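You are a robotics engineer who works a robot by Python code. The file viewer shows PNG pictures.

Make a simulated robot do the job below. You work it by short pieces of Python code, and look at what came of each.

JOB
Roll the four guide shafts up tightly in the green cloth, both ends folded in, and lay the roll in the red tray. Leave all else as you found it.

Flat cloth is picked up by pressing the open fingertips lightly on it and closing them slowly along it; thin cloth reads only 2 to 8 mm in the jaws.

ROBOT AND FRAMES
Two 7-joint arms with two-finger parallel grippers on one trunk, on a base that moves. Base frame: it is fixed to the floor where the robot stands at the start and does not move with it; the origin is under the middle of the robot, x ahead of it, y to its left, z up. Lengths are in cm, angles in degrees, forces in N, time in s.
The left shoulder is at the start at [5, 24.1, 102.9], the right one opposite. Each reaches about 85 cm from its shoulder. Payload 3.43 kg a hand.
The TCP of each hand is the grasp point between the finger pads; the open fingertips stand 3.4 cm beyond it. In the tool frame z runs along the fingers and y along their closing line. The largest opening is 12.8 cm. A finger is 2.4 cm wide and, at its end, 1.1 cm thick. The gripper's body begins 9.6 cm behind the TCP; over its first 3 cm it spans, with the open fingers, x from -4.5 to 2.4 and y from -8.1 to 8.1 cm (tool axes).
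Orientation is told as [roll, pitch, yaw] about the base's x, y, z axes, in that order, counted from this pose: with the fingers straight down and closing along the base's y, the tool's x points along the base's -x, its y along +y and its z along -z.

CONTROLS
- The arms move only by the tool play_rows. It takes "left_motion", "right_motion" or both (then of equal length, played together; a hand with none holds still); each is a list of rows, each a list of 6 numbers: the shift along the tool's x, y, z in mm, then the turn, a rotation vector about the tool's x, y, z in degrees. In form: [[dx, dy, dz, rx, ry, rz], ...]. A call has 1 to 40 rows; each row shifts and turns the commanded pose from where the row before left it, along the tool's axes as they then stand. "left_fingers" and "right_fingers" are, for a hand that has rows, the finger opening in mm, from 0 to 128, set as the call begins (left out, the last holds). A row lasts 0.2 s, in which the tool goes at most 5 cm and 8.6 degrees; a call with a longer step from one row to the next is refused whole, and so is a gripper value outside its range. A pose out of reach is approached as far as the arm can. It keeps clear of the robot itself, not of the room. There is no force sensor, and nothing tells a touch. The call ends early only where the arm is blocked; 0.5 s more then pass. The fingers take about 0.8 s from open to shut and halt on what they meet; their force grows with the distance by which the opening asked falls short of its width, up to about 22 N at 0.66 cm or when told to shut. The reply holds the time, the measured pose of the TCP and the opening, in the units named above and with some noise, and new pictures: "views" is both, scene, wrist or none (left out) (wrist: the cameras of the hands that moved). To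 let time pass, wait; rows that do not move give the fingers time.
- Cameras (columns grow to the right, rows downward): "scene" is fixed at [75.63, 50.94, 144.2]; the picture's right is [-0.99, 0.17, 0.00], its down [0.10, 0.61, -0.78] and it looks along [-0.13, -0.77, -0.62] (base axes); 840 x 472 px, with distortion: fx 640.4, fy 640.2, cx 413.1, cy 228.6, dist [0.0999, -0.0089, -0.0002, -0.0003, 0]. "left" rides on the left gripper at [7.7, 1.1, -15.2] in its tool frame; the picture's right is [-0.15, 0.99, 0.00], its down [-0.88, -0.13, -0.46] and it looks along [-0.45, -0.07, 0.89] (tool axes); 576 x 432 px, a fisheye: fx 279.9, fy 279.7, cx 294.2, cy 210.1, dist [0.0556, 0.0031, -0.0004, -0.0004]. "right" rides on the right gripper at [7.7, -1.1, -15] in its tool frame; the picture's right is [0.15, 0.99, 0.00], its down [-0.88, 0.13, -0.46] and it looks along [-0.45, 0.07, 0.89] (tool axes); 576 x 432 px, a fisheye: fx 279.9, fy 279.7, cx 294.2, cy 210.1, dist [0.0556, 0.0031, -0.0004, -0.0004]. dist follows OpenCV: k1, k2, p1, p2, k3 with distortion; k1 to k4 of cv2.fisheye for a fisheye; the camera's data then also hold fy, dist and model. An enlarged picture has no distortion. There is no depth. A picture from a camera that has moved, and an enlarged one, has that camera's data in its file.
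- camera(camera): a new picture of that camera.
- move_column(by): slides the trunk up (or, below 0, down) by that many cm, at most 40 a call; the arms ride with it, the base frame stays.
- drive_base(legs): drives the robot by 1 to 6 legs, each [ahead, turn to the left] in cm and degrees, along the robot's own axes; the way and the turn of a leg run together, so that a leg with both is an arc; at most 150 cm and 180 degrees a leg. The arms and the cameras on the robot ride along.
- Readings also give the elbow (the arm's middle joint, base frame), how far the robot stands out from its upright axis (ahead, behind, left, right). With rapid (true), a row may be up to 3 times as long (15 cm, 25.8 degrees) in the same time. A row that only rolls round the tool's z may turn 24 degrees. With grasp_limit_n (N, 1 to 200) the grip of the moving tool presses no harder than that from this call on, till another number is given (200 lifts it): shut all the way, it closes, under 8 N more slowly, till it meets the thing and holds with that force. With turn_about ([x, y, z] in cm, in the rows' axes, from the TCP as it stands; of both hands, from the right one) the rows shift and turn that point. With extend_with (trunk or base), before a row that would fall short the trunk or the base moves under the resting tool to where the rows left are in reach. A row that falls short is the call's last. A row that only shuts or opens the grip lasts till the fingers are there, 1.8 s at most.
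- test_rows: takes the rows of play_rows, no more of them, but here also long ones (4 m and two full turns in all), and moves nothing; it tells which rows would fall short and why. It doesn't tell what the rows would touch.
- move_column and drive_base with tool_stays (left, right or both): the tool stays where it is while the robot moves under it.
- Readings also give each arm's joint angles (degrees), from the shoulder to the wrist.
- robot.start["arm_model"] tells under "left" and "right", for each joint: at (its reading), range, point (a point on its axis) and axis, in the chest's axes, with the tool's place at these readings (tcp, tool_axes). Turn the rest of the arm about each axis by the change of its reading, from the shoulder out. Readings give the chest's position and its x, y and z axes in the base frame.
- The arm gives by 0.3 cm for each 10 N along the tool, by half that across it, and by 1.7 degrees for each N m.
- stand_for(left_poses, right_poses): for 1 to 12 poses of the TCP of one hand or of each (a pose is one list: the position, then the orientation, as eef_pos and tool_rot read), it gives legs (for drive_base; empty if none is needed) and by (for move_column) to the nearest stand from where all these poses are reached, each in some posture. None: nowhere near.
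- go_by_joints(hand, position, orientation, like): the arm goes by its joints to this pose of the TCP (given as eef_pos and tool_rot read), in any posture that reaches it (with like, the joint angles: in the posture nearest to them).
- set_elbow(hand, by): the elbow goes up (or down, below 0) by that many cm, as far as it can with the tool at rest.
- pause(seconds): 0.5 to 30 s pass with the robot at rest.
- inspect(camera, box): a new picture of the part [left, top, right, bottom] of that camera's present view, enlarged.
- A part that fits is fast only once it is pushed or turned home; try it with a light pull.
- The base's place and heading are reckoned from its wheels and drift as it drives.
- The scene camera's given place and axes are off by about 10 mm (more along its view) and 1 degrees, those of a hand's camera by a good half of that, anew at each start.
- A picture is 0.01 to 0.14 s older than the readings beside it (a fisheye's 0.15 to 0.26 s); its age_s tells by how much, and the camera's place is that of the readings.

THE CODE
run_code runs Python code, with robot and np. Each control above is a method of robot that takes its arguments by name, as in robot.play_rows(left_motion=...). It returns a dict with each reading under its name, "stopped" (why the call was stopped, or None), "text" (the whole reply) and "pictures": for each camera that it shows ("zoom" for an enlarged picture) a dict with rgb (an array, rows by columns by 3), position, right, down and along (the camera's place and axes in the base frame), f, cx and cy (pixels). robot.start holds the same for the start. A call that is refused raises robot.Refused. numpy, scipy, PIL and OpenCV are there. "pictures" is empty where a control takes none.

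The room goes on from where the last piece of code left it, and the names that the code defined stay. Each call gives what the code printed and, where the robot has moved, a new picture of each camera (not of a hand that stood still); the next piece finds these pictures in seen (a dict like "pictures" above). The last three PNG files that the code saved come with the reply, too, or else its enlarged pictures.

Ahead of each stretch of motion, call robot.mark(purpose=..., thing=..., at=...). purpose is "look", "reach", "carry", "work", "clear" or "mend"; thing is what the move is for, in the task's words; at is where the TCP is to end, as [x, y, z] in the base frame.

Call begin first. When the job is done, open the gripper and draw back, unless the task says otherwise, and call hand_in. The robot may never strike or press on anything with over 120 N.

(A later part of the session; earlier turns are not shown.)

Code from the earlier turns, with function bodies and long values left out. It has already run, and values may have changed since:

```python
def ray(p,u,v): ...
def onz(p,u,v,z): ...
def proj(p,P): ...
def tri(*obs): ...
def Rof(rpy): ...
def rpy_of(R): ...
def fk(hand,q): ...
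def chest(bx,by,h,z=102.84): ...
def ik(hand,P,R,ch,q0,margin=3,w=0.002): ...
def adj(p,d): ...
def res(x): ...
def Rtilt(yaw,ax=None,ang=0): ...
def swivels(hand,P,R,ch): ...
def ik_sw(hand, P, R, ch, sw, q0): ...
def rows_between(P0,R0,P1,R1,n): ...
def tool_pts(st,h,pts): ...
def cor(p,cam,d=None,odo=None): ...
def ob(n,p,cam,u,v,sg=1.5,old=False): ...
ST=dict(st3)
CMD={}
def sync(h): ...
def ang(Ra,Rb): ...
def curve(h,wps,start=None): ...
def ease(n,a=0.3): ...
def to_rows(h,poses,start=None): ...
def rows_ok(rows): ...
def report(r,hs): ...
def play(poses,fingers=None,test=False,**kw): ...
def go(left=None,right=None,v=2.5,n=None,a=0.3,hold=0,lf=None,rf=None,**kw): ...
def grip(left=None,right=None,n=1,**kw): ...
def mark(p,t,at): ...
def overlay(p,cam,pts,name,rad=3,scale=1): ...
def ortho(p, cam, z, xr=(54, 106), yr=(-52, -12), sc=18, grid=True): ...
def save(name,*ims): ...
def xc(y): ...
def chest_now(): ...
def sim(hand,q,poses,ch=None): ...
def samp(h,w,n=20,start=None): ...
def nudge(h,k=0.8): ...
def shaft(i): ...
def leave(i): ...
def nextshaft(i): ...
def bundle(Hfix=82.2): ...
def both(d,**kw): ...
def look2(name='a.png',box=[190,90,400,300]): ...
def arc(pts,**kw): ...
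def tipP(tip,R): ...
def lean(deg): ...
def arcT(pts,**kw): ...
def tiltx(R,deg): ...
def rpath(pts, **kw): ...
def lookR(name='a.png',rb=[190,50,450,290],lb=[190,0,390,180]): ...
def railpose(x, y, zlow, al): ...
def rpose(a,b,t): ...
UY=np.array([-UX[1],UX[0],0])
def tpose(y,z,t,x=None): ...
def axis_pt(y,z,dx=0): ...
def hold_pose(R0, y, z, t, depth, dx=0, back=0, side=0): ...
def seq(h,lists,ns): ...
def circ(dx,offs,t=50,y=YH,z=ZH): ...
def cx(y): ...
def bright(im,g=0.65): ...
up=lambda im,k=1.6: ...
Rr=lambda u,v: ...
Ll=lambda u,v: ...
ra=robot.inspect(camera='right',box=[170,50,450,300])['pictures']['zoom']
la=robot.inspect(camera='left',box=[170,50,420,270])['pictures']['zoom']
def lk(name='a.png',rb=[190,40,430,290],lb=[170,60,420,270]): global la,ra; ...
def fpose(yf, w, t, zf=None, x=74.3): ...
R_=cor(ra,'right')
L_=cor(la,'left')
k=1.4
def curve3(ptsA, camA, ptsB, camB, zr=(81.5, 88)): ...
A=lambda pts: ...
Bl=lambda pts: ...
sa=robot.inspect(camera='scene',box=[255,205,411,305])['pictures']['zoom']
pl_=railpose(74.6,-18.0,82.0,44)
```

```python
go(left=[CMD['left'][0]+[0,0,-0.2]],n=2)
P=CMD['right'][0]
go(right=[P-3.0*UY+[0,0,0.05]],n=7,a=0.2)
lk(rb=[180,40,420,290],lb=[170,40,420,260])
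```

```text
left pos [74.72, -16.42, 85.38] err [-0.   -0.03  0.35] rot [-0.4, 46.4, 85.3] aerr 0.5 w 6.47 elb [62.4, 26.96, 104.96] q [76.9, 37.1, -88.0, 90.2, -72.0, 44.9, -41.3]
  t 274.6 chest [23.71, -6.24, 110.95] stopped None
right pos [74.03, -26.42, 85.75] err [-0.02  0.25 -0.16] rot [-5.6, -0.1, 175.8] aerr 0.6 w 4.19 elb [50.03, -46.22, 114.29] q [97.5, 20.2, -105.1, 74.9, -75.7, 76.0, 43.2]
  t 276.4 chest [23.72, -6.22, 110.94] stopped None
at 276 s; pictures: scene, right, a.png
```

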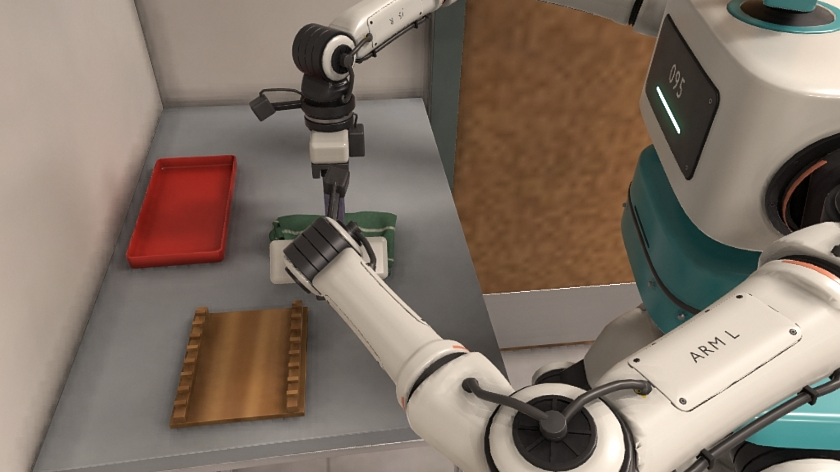

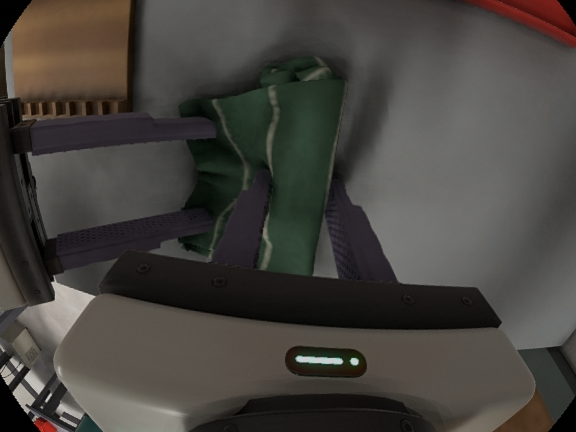

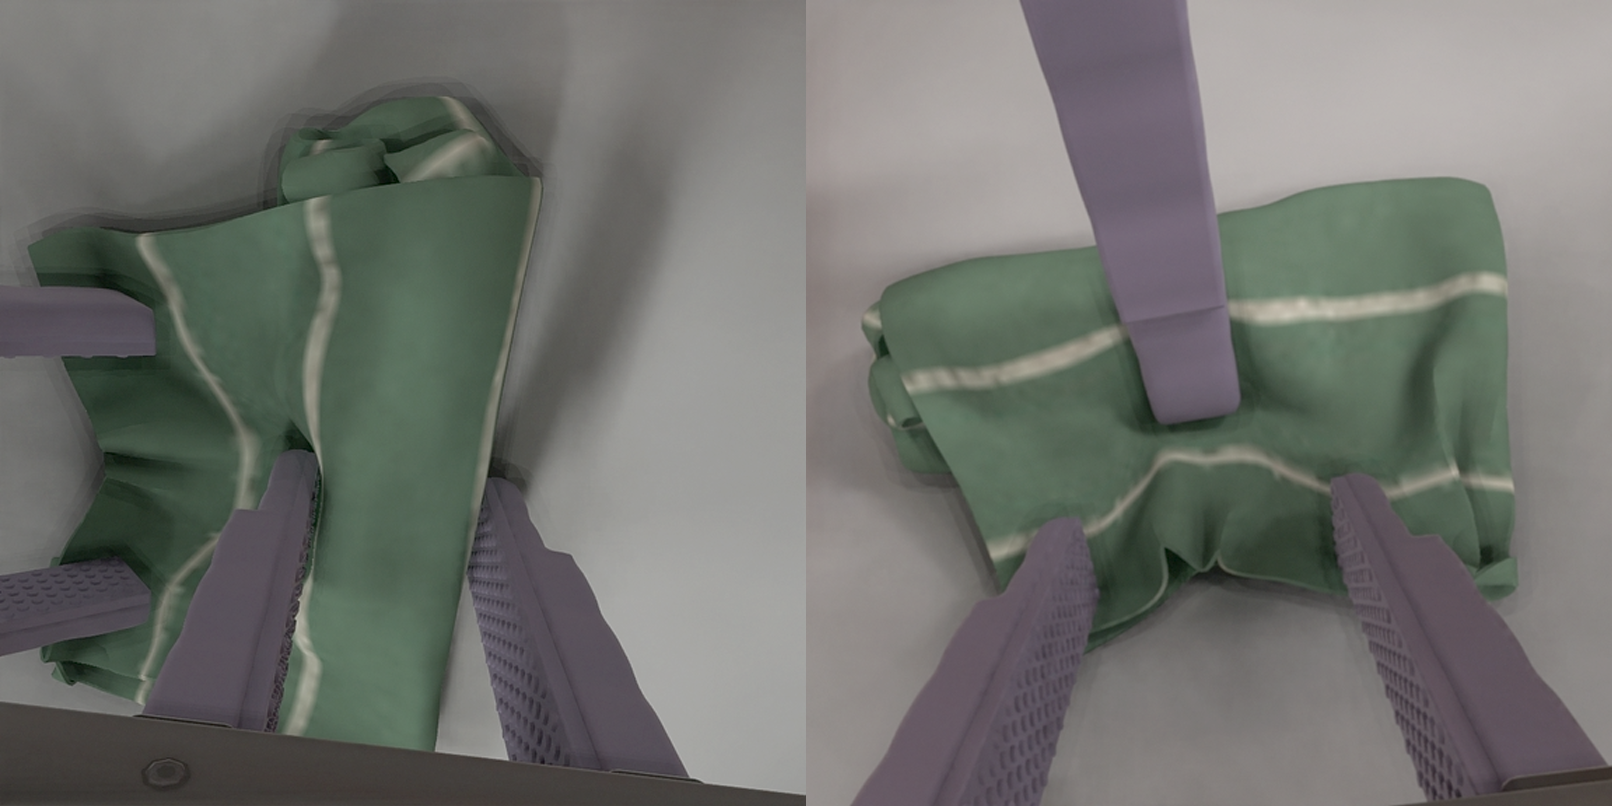

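```python
def rpose(yr,w,t,zr=None,x=None):
    # rear fingertip's inner edge at y=yr; opening w; tilt t (<0: front finger high)
    s,c=np.sin(np.radians(t)),np.cos(np.radians(t))
    zr=82.33+0.8*max(-s,0) if zr is None else zr
    return tpose(yr-w/2*c,zr-w/2*s,t,74.1 if x is None else x)
yr=-24.2
mark('work','the roll: squeeze the shafts into a tight bundle',rpose(yr,3.6,-13)[0])
go(right=[rpose(yr,3.85,3,zr=82.42)],n=3,hold=2,rf=2.3,grasp_limit_n=15)
go(right=[rpose(yr,3.85,-4),rpose(yr,3.7,-11)],n=7,hold=1)
lk(rb=[180,40,420,290],lb=[170,40,420,260])
```

```text
right pos [74.05, -26.15, 85.75] err [-0.04  0.15  0.04] rot [-3.5, 0.0, 175.9] aerr 0.5 w 3.79 elb [50.46, -45.34, 114.74] q [97.8, 18.6, -105.9, 74.1, -76.4, 76.9, 44.1]
  t 277.4 chest [23.7, -6.25, 110.94] stopped None
right pos [74.15, -25.06, 86.18] err [0.   0.31 0.01] rot [10.3, -0.3, 175.7] aerr 0.8 w 2.73 elb [52.31, -39.9, 116.33] q [101.2, 7.9, -111.6, 69.5, -78.8, 83.7, 49.8]
  t 279.7 chest [23.7, -6.22, 110.92] stopped None
at 280 s; pictures: scene, right, a.png
```

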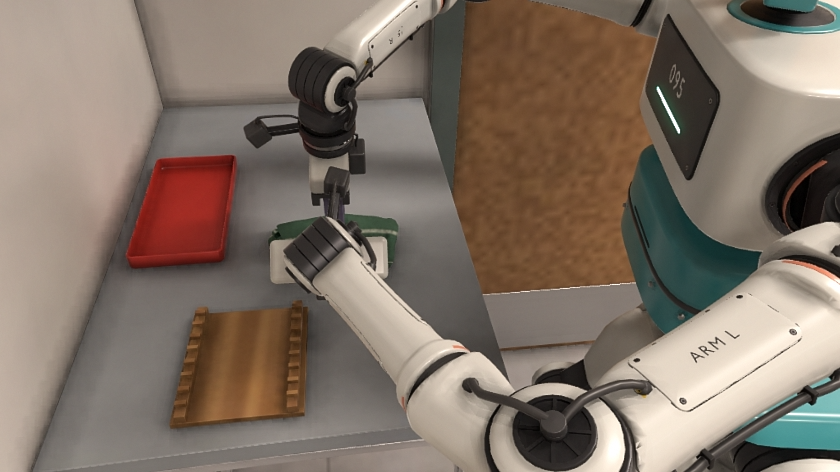

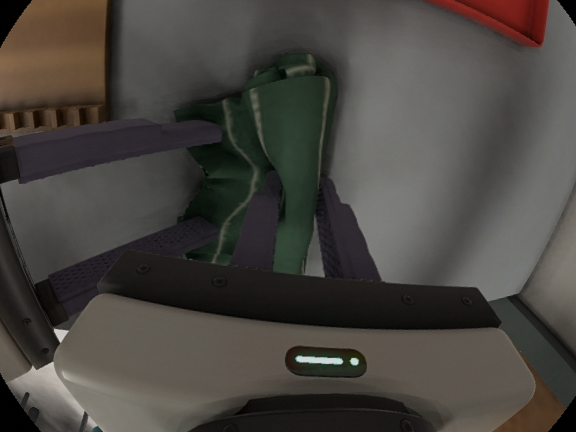

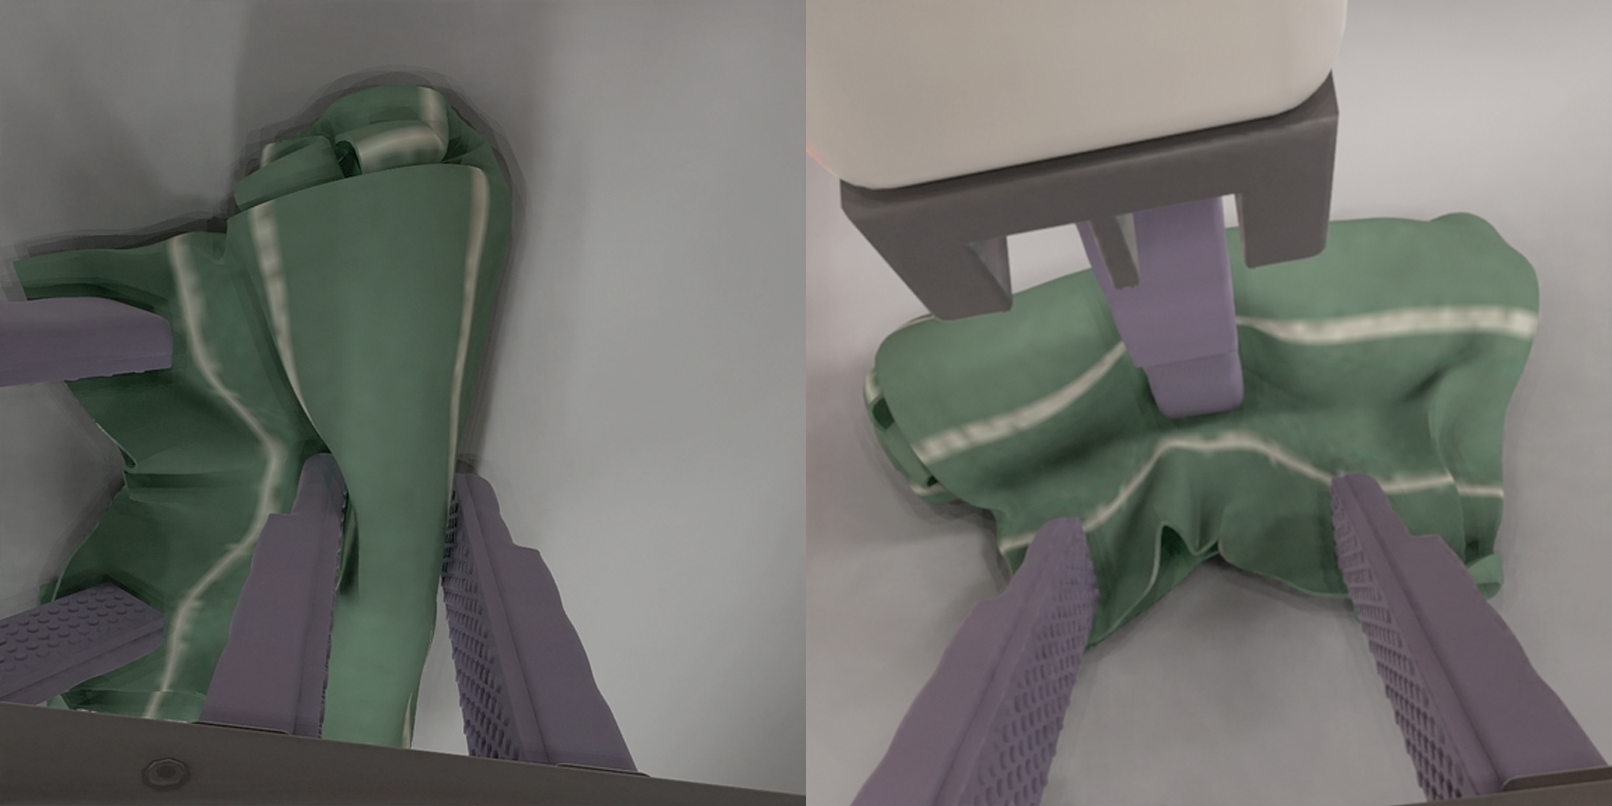

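```python
mark('work','green cloth: pull the wrap tight',tpose(-25.5,82.5,4,74.1)[0])
go(right=[tpose(-25.5,82.65,-3,74.1),tpose(-25.45,82.5,4,74.1)],n=7,hold=1,rf=3.2,grasp_limit_n=200)
lk(rb=[180,40,420,290],lb=[170,40,420,260])
```

```text
right pos [74.04, -25.64, 85.95] err [-0.04  0.05  0.06] rot [-3.7, 0.1, 175.8] aerr 0.3 w 3.26 elb [50.15, -45.32, 114.44] q [98.5, 18.1, -106.5, 74.4, -75.7, 76.2, 44.6]
  t 281.7 chest [23.7, -6.26, 110.92] stopped None
at 282 s; pictures: scene, right, a.png
```

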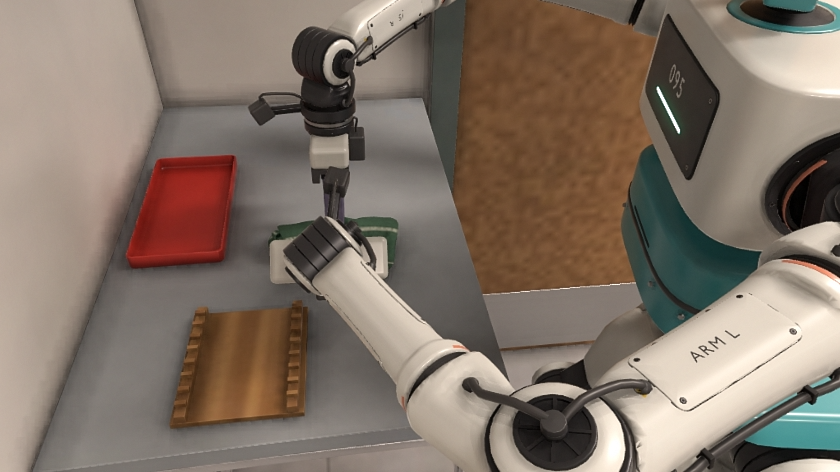

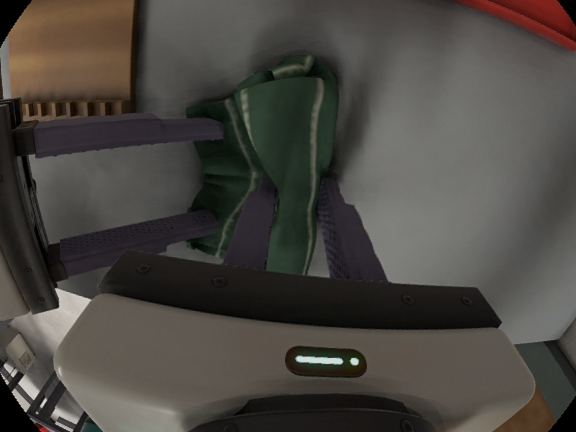

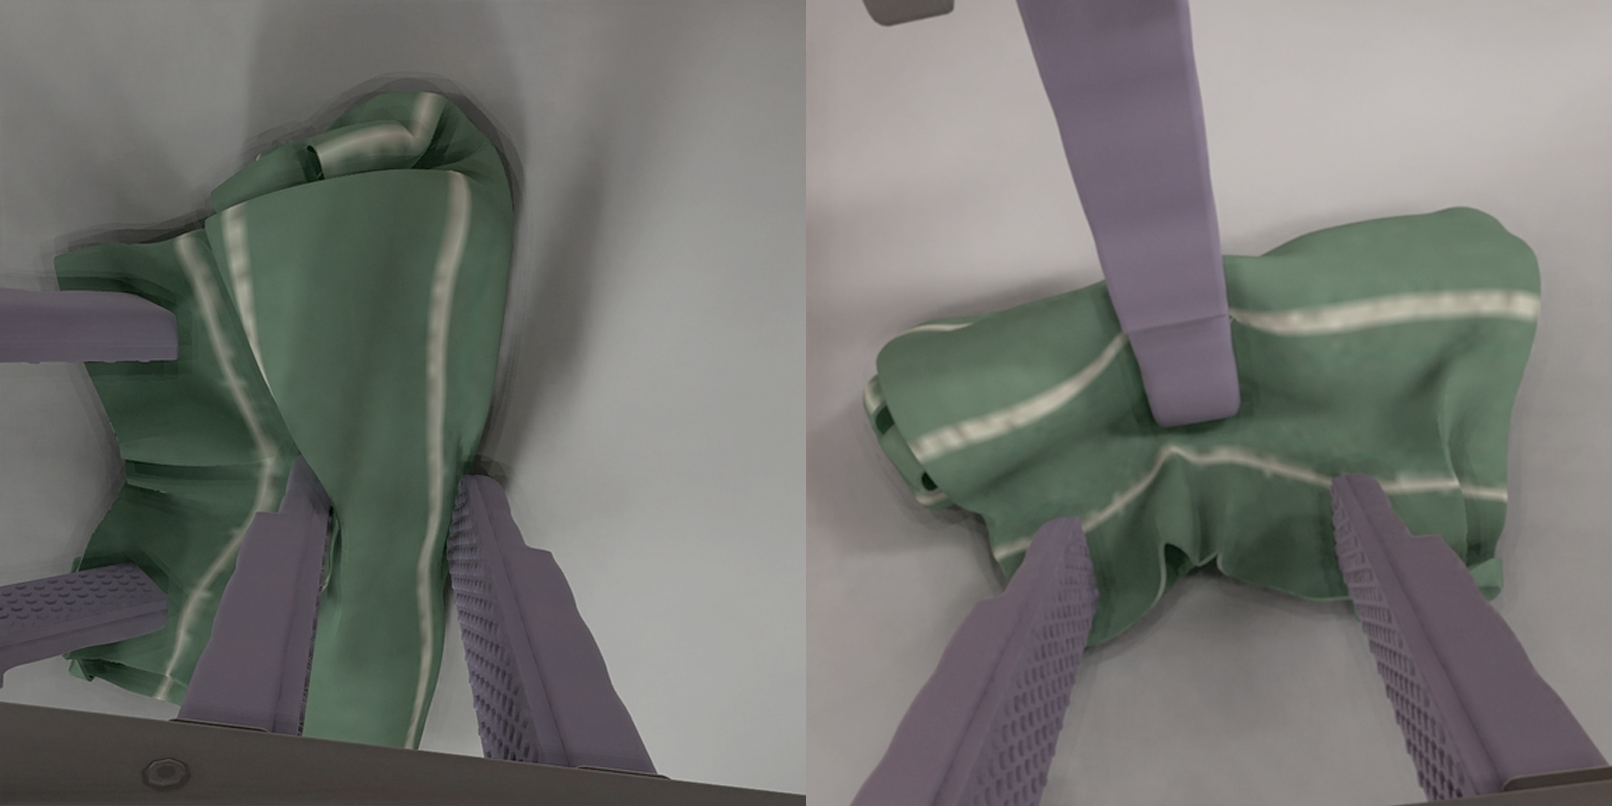

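```python
R_=cor(ra,'right'); L_=cor(la,'left'); k=1.4
save('a.png',ortho(ra,'right',82.5,xr=(66,86),yr=(-31,-13),sc=38),ortho(la,'left',82.5,xr=(64,86),yr=(-31,-13),sc=36))
print(tri(Rr(128,462),Ll(1168,545)),tri(Rr(127,485),Ll(1218,555)))
print('s5',curve3(A([(185,238),(215,320),(250,410),(268,460),(255,520),(200,600),(165,690)]),R_,Bl([(995,557),(1085,527),(1135,492),(1170,450),(1225,455),(1280,468),(1335,485),(1450,487),(1505,495)]),L_))
print('s4',curve3(A([(232,210),(243,290),(258,360)]),R_,Bl([(918,452),(990,425),(1060,400),(1125,338)]),L_))
```

```text
(array([ 75.43, -18.8 ,  84.41]), [0.21, 0.21]) (array([ 74.41, -18.51,  83.67]), [0.09, 0.09])
s5 [[ 80.41 -20.09  83.13   0.28]
 [ 78.53 -20.62  82.55   0.46]
 [ 76.32 -21.53  82.55   0.43]
 [ 75.19 -22.13  83.1    0.2 ]
 [ 73.14 -21.67  82.41   0.29]
 [ 70.45 -20.09  82.55   0.42]
 [ 67.13 -18.95  82.64   0.23]]
s4 [[ 81.23 -21.84  85.94   3.08]
 [ 79.77 -22.08  85.97   0.27]
 [ 78.36 -22.38  85.84   0.3 ]]
at 282 s; pictures: a.png
```

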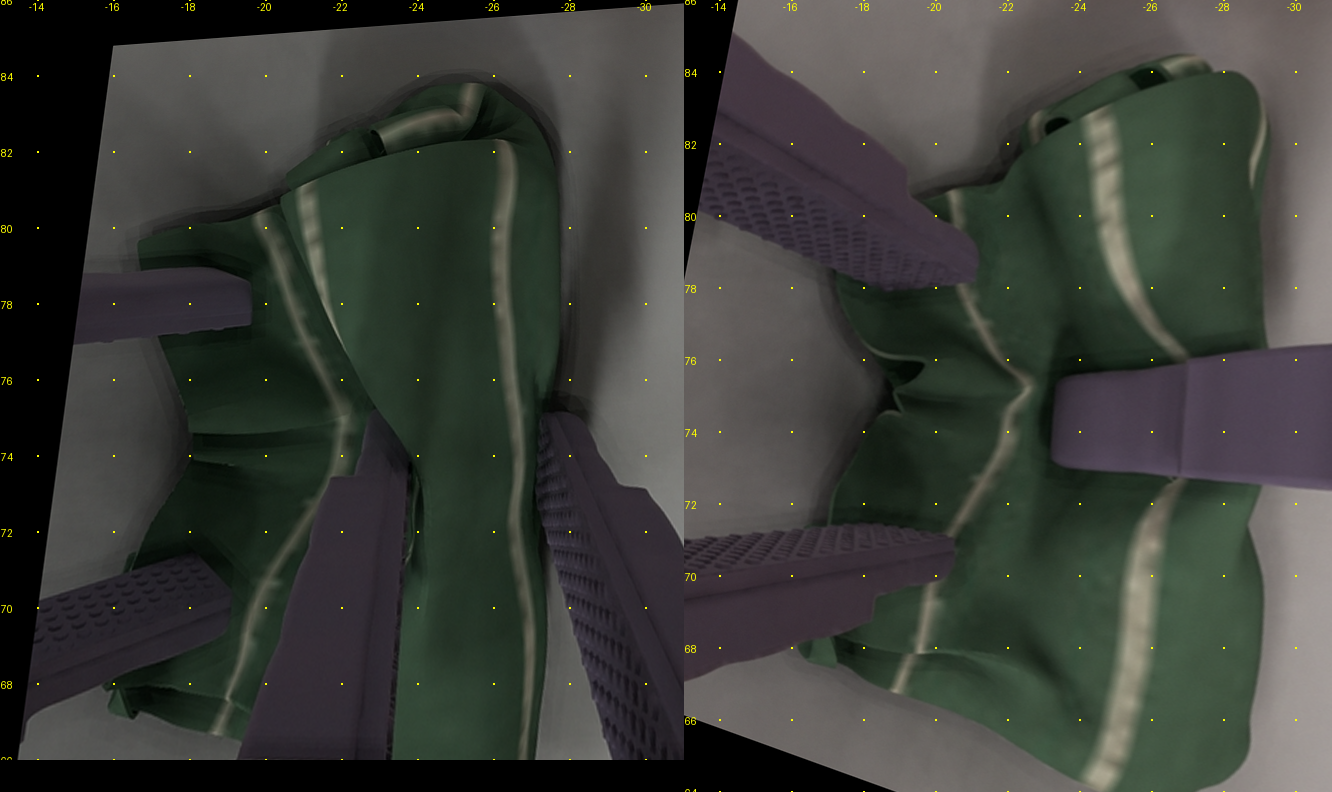

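```python
pp=railpose(74.85,-19.7,82.3,42)
mark('work','green cloth: pinch the free end and pull the wrap tight',pp[0])
go(left=[railpose(74.7,-18.2,83.4,43)],n=2,a=0)
go(left=[railpose(74.85,-19.4,83.2,42),pp],n=4,lf=3.0)
grip(left=0)
go(left=[CMD['left'][0]+3.0*UY+[0,0,0.5]],n=7,a=0.2)
lk(rb=[170,40,410,290],lb=[170,20,420,260])
```

```text
left pos [74.94, -16.5, 86.65] err [0.11 0.04 0.05] rot [-0.3, 46.9, 85.4] aerr 0.2 w 6.46 elb [62.46, 27.32, 105.13] q [77.9, 37.2, -87.2, 90.6, -71.4, 45.8, -40.6]
  t 282.5 chest [23.74, -6.25, 110.92] stopped None
left pos [75.15, -18.06, 85.55] err [ 0.17 -0.08  0.08] rot [-0.3, 47.7, 85.4] aerr 0.4 w 3.0 elb [62.85, 26.01, 104.68] q [76.1, 34.7, -87.1, 87.9, -71.6, 44.3, -41.9]
  t 283.9 chest [23.74, -6.26, 110.92] stopped None
left pos [75.11, -18.04, 85.57] err [ 0.13 -0.06  0.1 ] rot [-0.1, 48.3, 85.5] aerr 0.3 w 0.33 elb [62.54, 26.2, 104.44] q [75.8, 34.9, -86.9, 88.1, -71.4, 44.1, -42.2]
  t 284.6 chest [23.74, -6.25, 110.92] stopped None
left pos [75.31, -15.36, 85.96] err [ 0.11 -0.37 -0.01] rot [-0.1, 48.6, 85.4] aerr 0.6 w 0.34 elb [61.71, 28.41, 104.71] q [75.0, 39.3, -85.4, 90.3, -69.5, 45.6, -45.1]
  t 286.7 chest [23.74, -6.25, 110.92] stopped None
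at 287 s; pictures: scene, right, left, a.png
```

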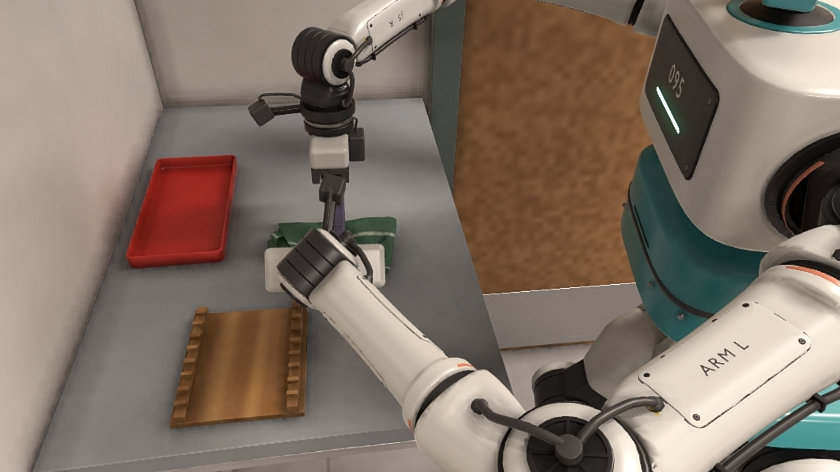

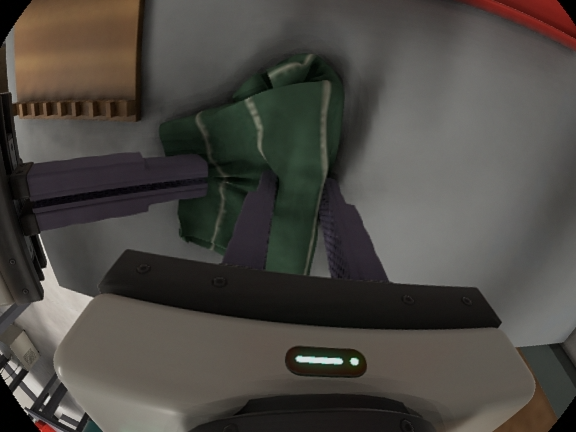

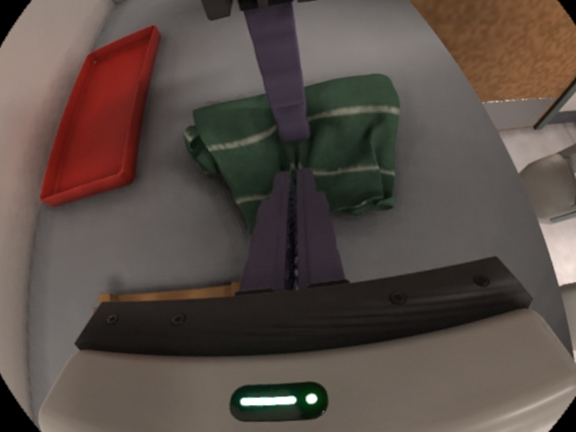

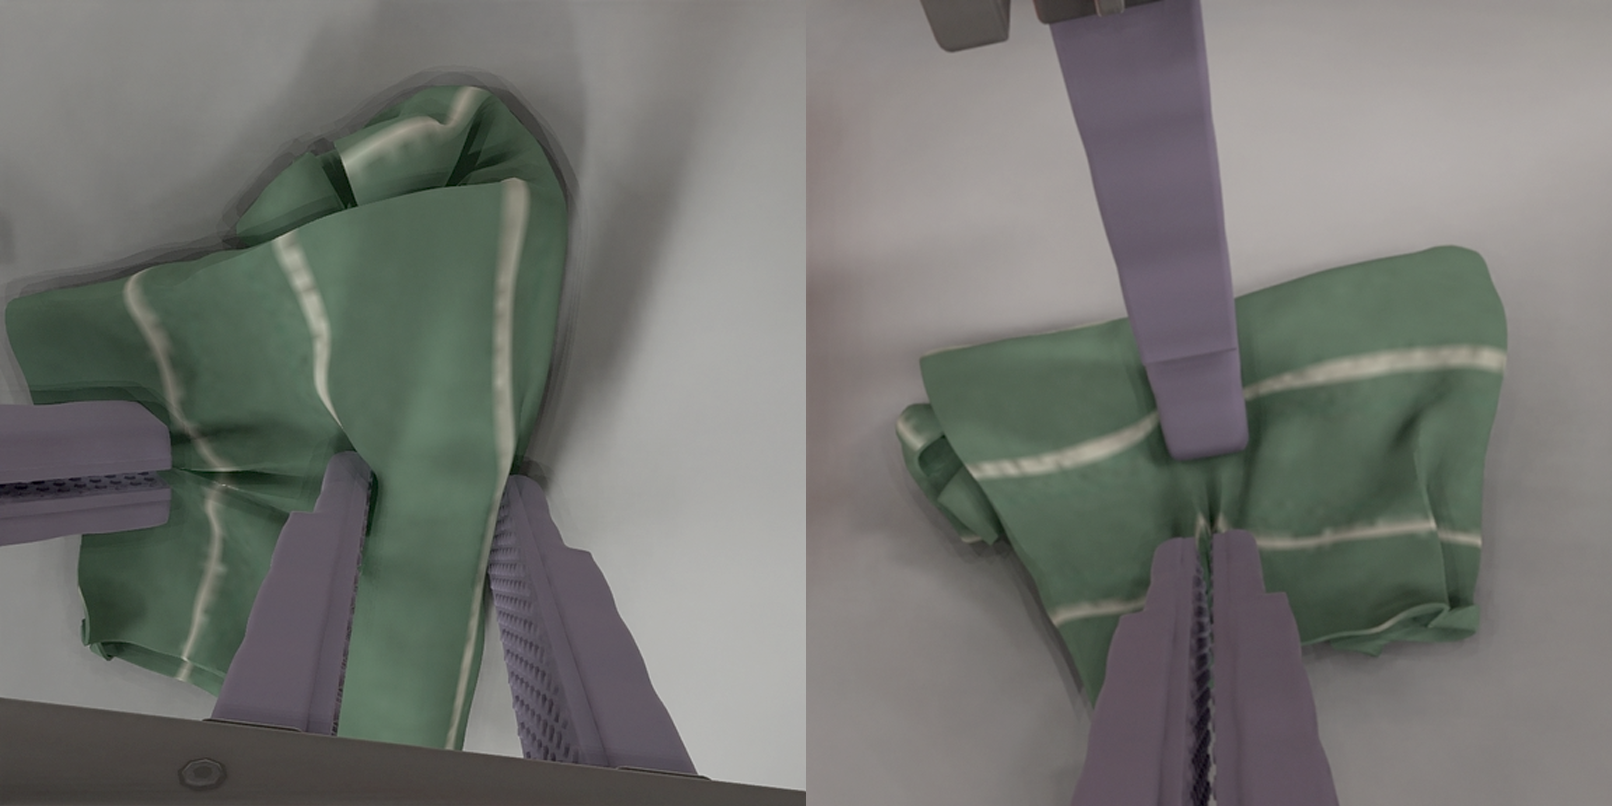

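```python
print(ST['right_eef_pos'],ST['right_tool_rot'],ST['right_width'])
mark('work','the roll: clamp it tight',tpose(-25.45,82.27,1.5,74.1)[0])
go(right=[tpose(-25.45,82.27,1.5,74.1)],n=3)
grip(right=2.0,grasp_limit_n=18)
lk(rb=[170,40,410,290],lb=[170,20,420,260])
```

```text
[74.18, -25.31, 85.82] [-4.9, 0.2, 175.7] 3.35
right pos [74.16, -25.27, 85.76] err [0.07 0.27 0.09] rot [-2.2, 0.0, 175.9] aerr 0.7 w 3.38 elb [50.86, -44.25, 114.57] q [98.7, 16.4, -107.1, 73.6, -76.1, 77.0, 45.4]
  t 288.0 chest [23.74, -6.26, 110.92] stopped None
right pos [74.08, -25.22, 85.84] err [-0.01  0.32  0.17] rot [-2.8, 0.0, 176.2] aerr 1.4 w 2.82 elb [50.79, -44.28, 114.73] q [98.6, 16.6, -106.8, 73.6, -75.8, 76.8, 45.0]
  t 288.8 chest [23.74, -6.25, 110.92] stopped None
at 289 s; pictures: scene, right, a.png
```

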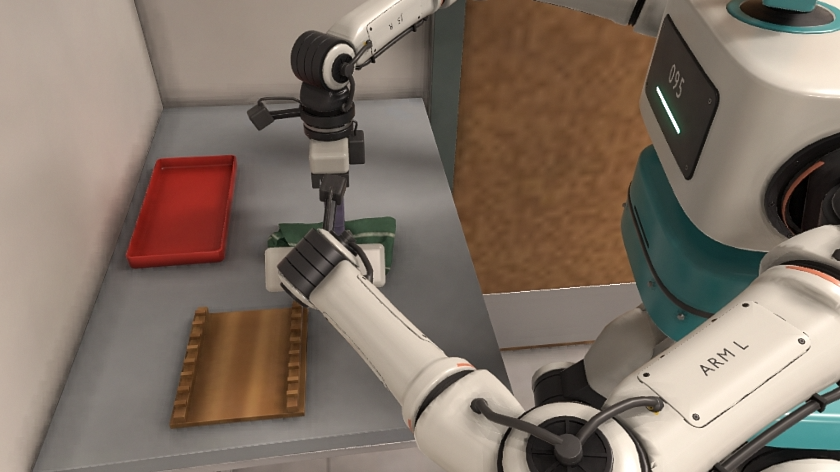

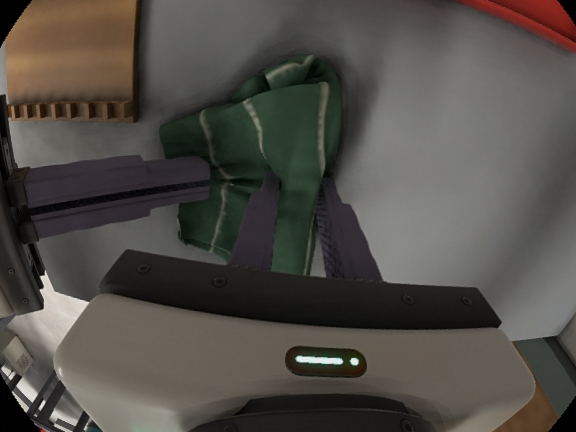

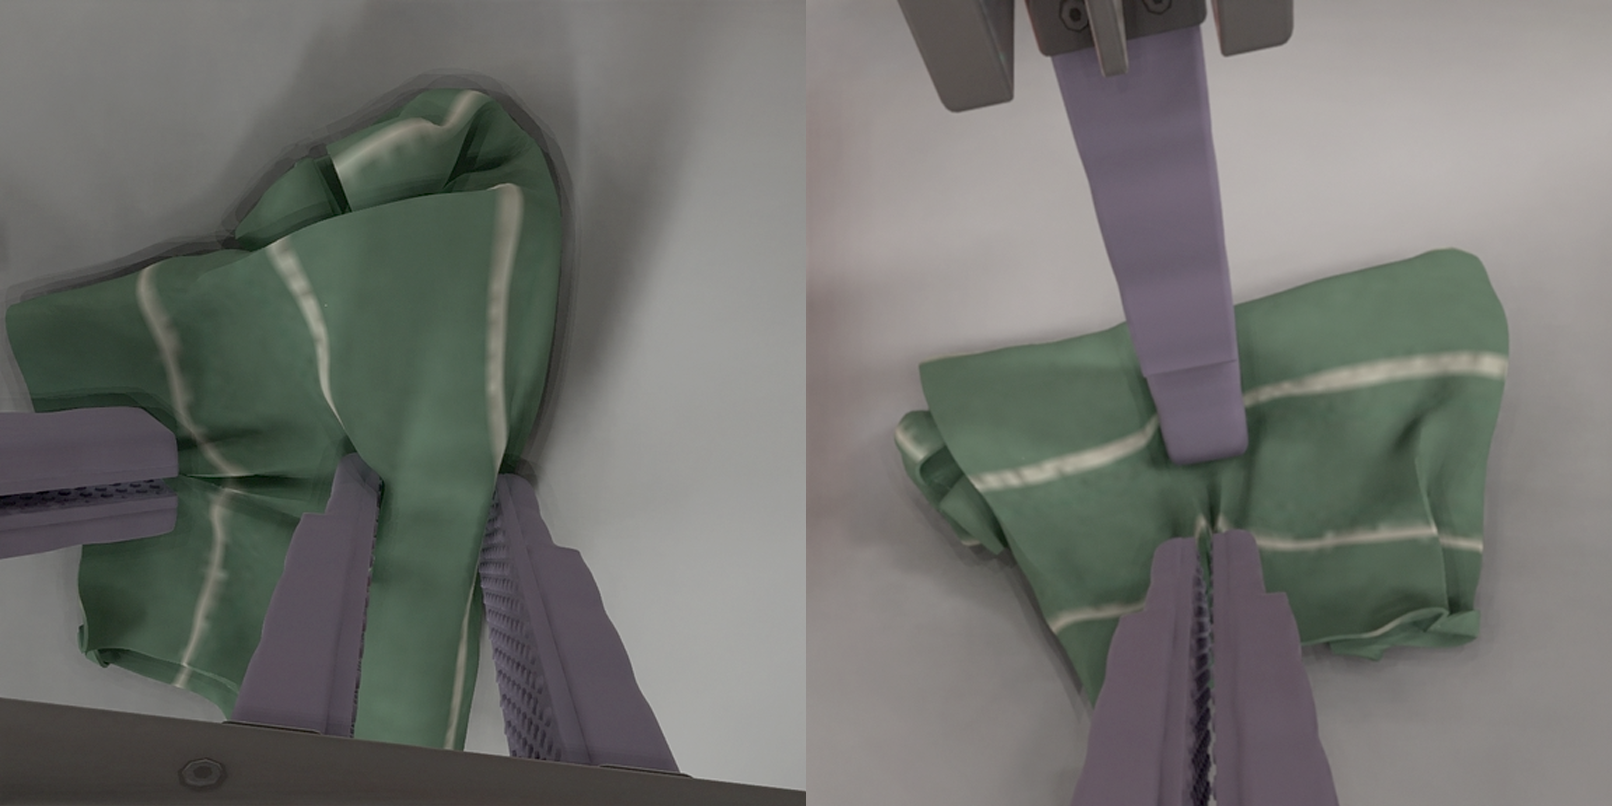

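```python
mark('clear','green cloth: let go of the free end',railpose(75,-11,89,30)[0])
go(left=[railpose(75.0,-17.3,82.2,42)],n=3)
grip(left=7.0,grasp_limit_n=200)
go(left=[railpose(74.9,-16.0,84.5,40),railpose(74.6,-12.5,89.0,32)],v=2.0)
mark('carry','the roll: lift it to turn the free end under',tpose(-26.2,84.0,0,74.1)[0])
go(right=[tpose(-26.2,84.0,0,74.05)],n=7,rf=2.0,grasp_limit_n=20)
lk(rb=[170,40,410,290],lb=[170,60,420,300])
```

```text
left pos [75.31, -15.65, 85.41] err [ 0.18 -0.07  0.04] rot [-0.3, 48.6, 85.3] aerr 0.7 w 0.34 elb [61.85, 27.88, 104.34] q [74.5, 38.5, -85.6, 89.7, -70.0, 45.0, -45.1]
  t 289.7 chest [23.72, -6.22, 110.93] stopped None
left pos [75.47, -15.59, 85.36] err [ 0.34 -0.01 -0.01] rot [-0.2, 48.1, 85.4] aerr 0.2 w 6.98 elb [62.05, 27.84, 104.23] q [74.8, 38.4, -85.7, 89.5, -70.1, 45.5, -44.9]
  t 290.9 chest [23.72, -6.23, 110.92] stopped None
left pos [74.96, -10.34, 91.97] err [ 0.19 -0.08  0.15] rot [-0.1, 58.2, 85.6] aerr 0.2 w 6.99 elb [58.76, 34.16, 104.93] q [72.5, 51.1, -77.9, 96.8, -56.8, 46.9, -55.1]
  t 292.7 chest [23.76, -6.22, 110.84] stopped None
right pos [74.07, -26.24, 87.35] err [ 0.02 -0.04 -0.05] rot [-0.1, -0.2, 175.8] aerr 0.2 w 1.92 elb [50.46, -44.17, 115.72] q [100.6, 16.5, -107.1, 73.4, -75.9, 79.9, 45.3]
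  t 295.1 chest [23.79, -6.23, 110.84] stopped None
at 296 s; pictures: scene, right, left, a.png
```

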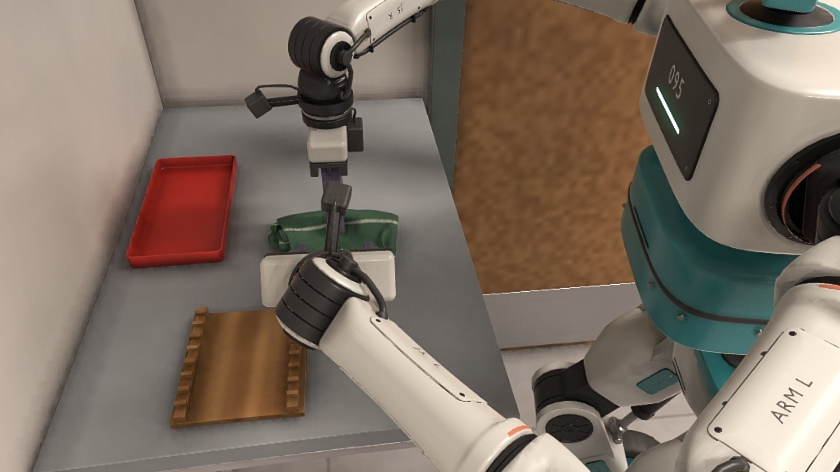

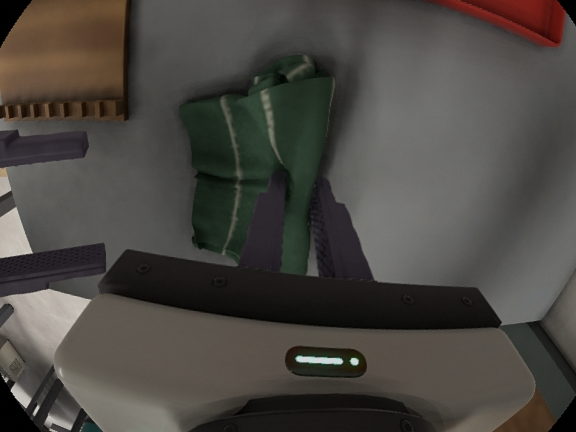

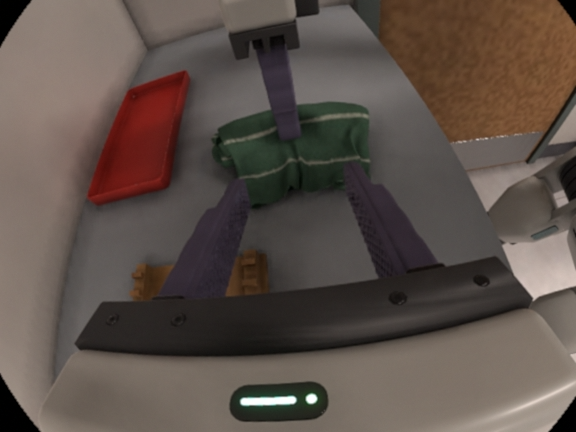

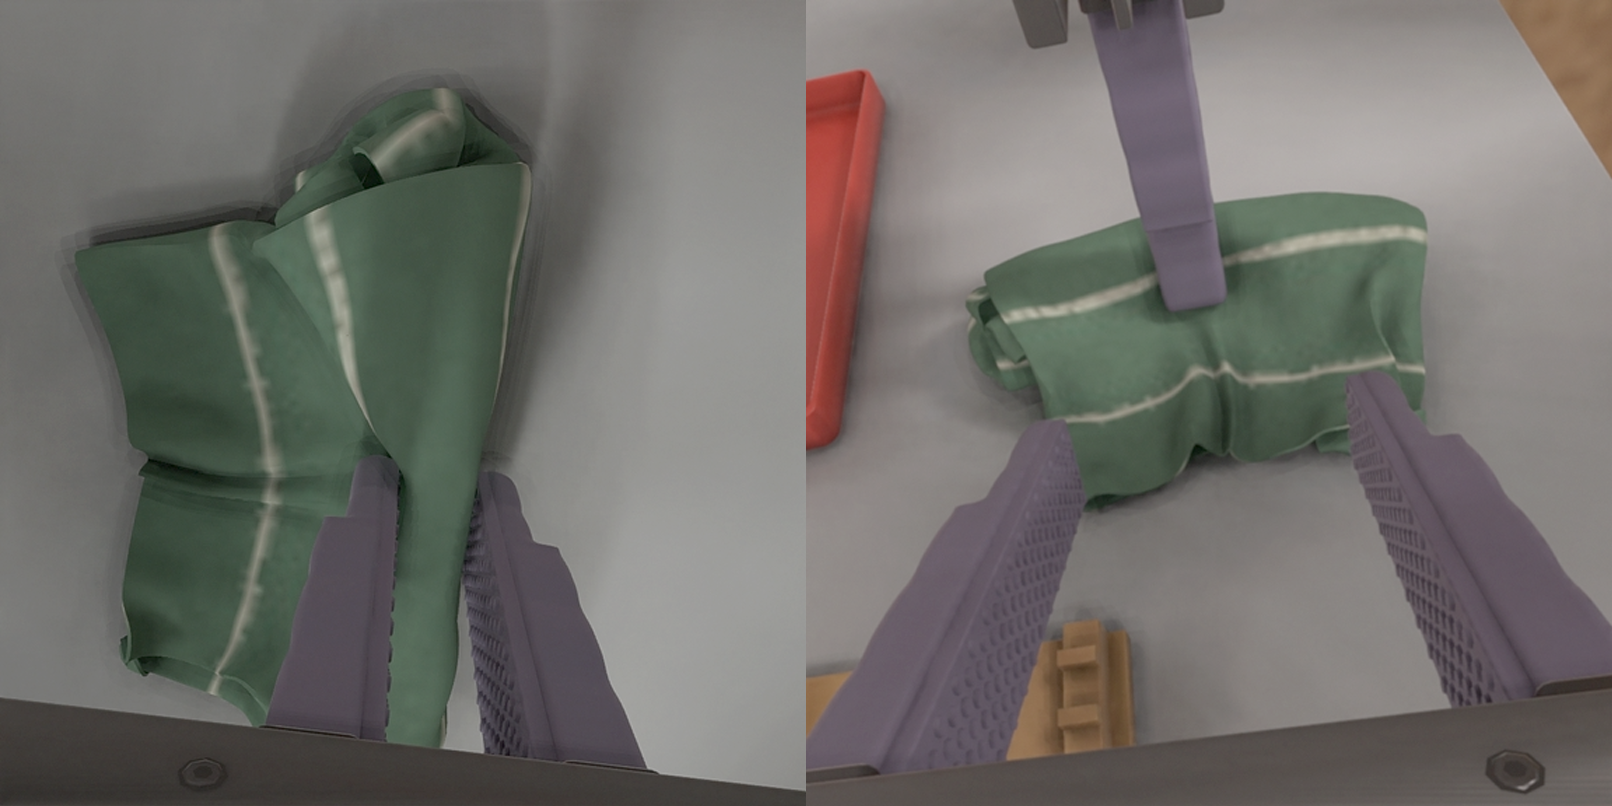

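```python
mark('mend','the roll: take firm hold of its top',CMD['right'][0])
grip(right=0,grasp_limit_n=20)
lk(rb=[190,40,400,290],lb=[190,60,400,230])
sa=robot.inspect(camera='scene',box=[255,180,411,285])['pictures']['zoom']; save('b.png',bright(sa['rgb']))
save('c.png',ortho(ra,'right',82.8,xr=(66,86),yr=(-32,-14),sc=38),ortho(la,'left',82.8,xr=(64,86),yr=(-32,-14),sc=36))
```

```text
right pos [74.22, -26.28, 87.88] err [ 0.17 -0.08  0.48] rot [0.0, 0.3, 175.8] aerr 0.3 w 0.65 elb [50.5, -44.25, 116.13] q [101.1, 16.7, -106.9, 73.8, -76.0, 79.9, 45.6]
  t 297.5 chest [23.74, -6.22, 110.84] stopped None
at 301 s; pictures: scene, right, a.png, b.png, c.png
```

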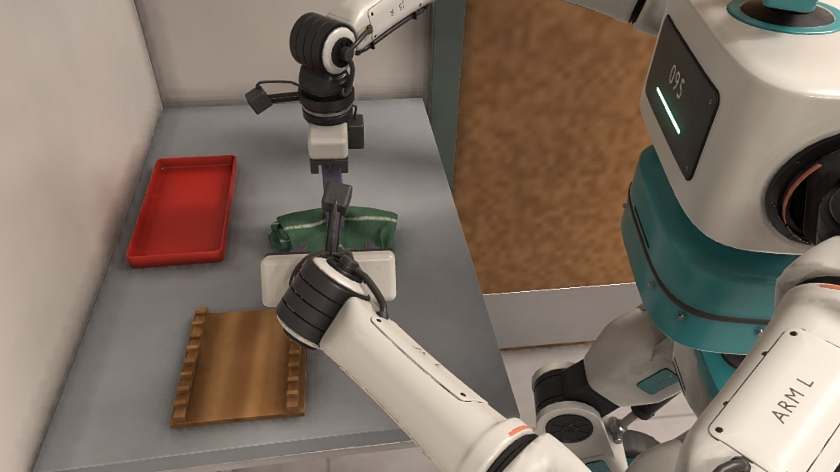

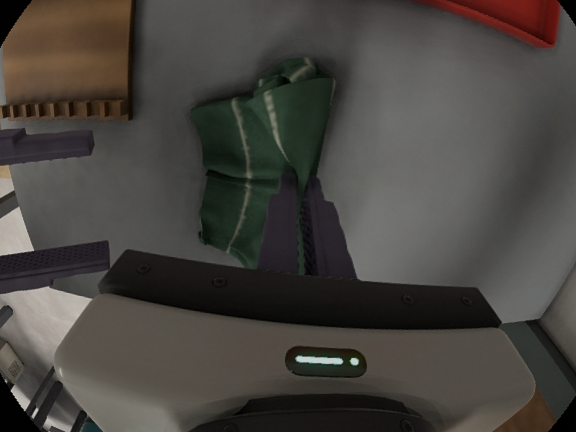

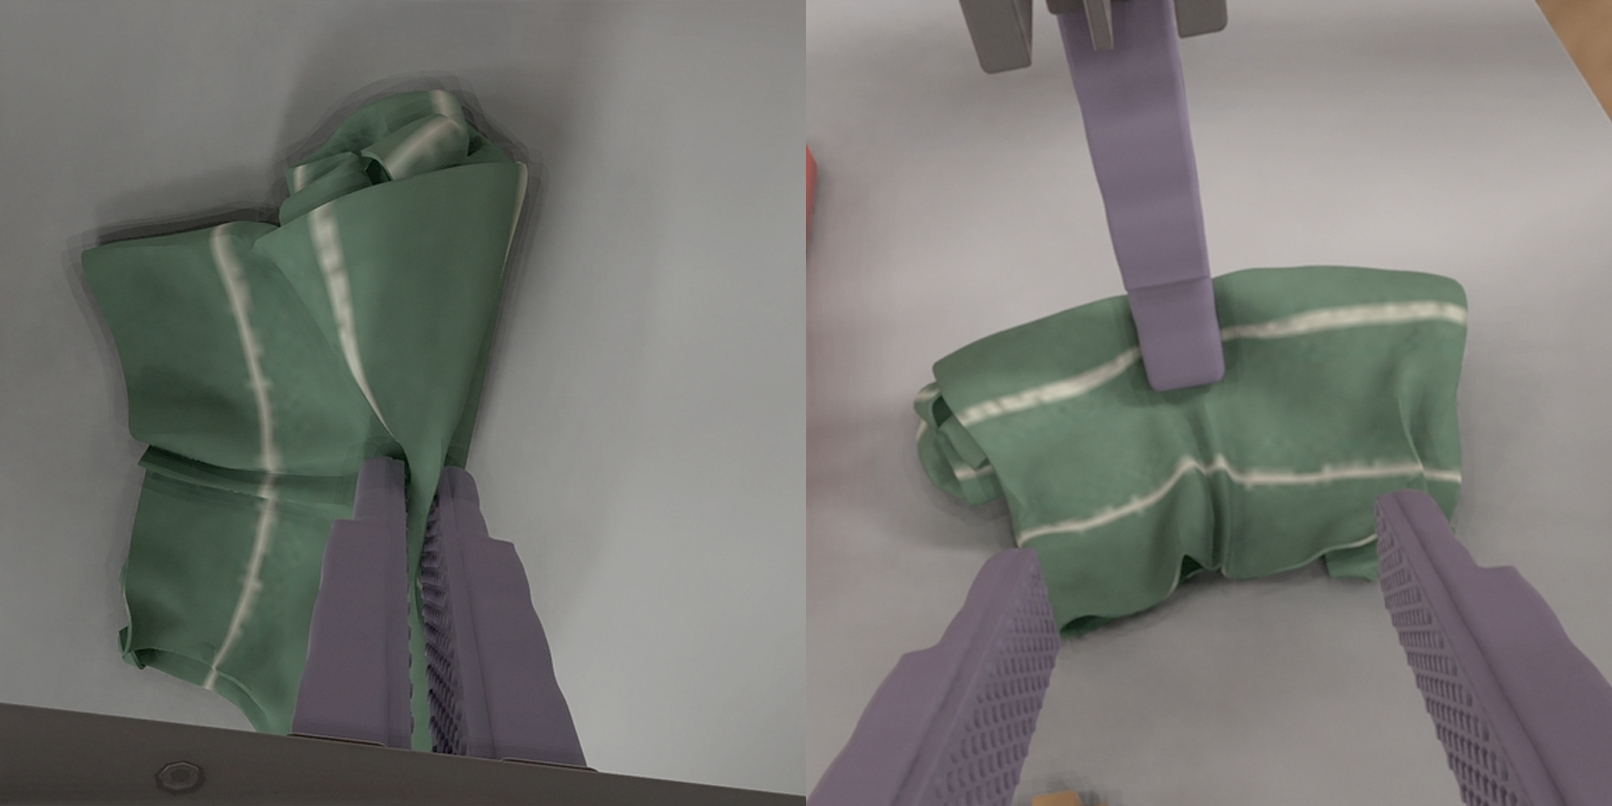

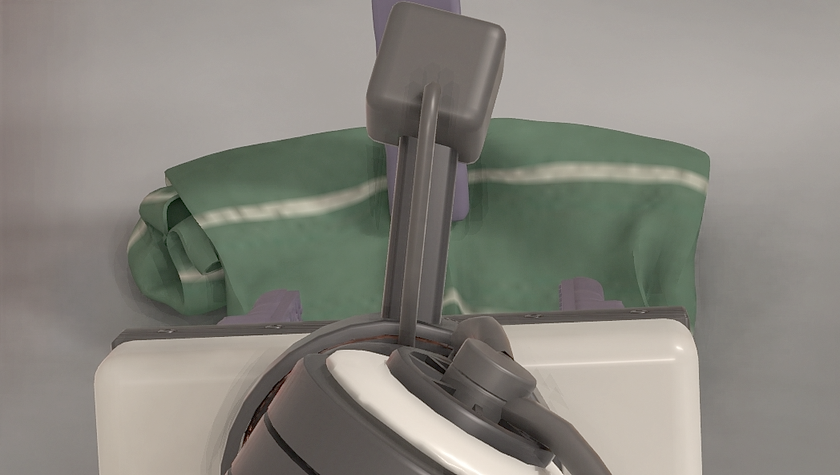

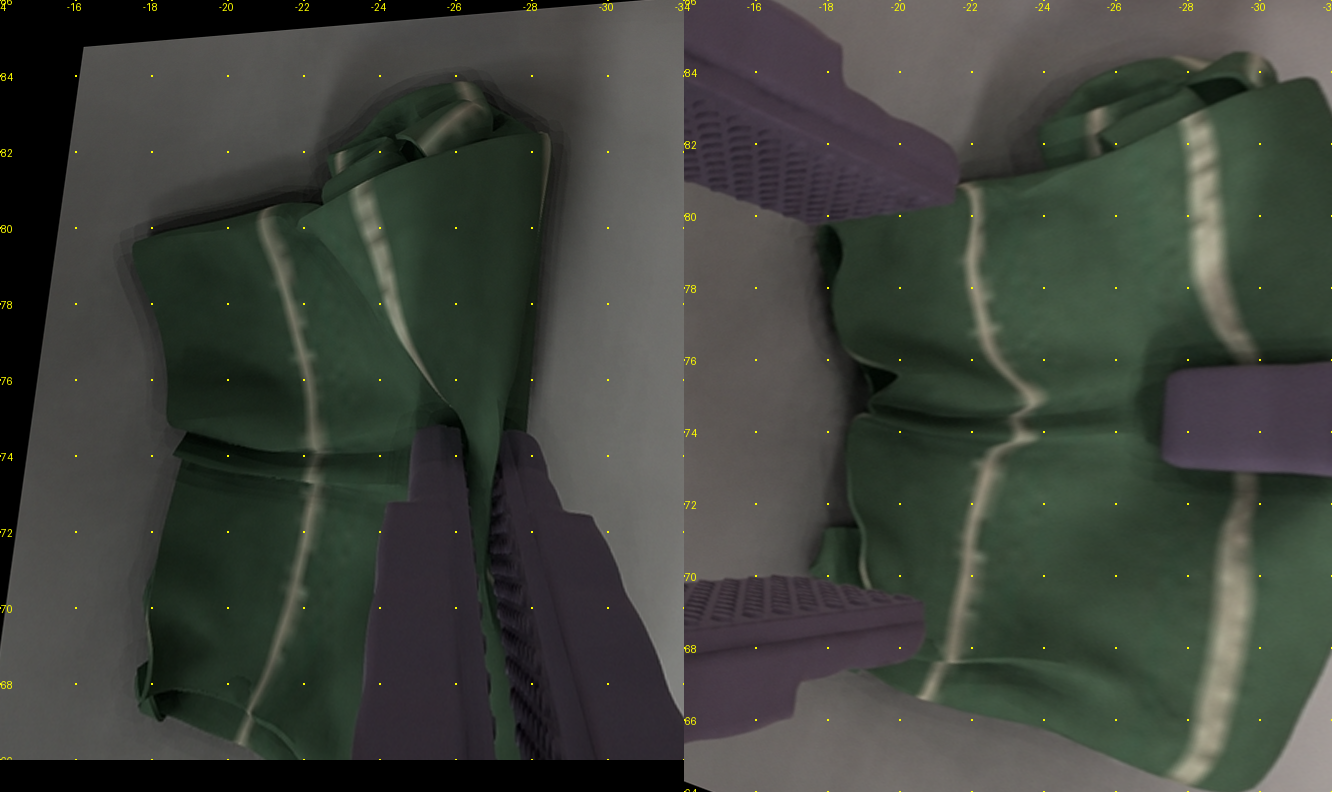

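```python
mark('mend','the roll: let go of its top',tpose(-26.3,87.5,0,74.1)[0])
grip(right=3.0,grasp_limit_n=200)
pp=railpose(74.3,-20.3,82.0,42)
mark('work','green cloth: press on the free end to draw the wrap tight',pp[0])
go(right=[tpose(-26.4,88.0,0,74.1)],left=[railpose(74.3,-18.6,86.0,39),railpose(74.3,-20.3,83.6,42),pp],v=1.7,lf=6.6)
lk(rb=[190,70,400,290],lb=[170,60,420,270])
save('c.png',ortho(ra,'right',82.8,xr=(66,86),yr=(-32,-14),sc=38),ortho(la,'left',82.8,xr=(64,86),yr=(-32,-14),sc=36))
```

```text
right pos [74.13, -26.44, 87.37] err [ 0.08 -0.24 -0.03] rot [0.0, -0.1, 175.7] aerr 0.1 w 3.0 elb [50.43, -44.25, 116.11] q [100.7, 16.7, -107.1, 73.7, -76.0, 79.8, 45.4]
  t 302.2 chest [23.77, -6.24, 110.83] stopped None
left pos [74.69, -18.54, 85.37] err [0.26 0.04 0.2 ] rot [-0.2, 48.3, 85.4] aerr 0.4 w 6.6 elb [62.77, 25.67, 104.68] q [76.0, 34.3, -87.7, 88.6, -71.9, 43.1, -41.2]
right pos [74.2, -26.42, 91.31] err [ 0.1  -0.02 -0.09] rot [0.0, -0.1, 175.9] aerr 0.2 w 3.0 elb [50.1, -44.26, 117.57] q [103.9, 16.8, -105.1, 72.7, -73.9, 83.9, 44.5]
  t 304.7 chest [23.76, -6.24, 110.84] stopped None
at 305 s; pictures: scene, right, left, a.png, c.png
```

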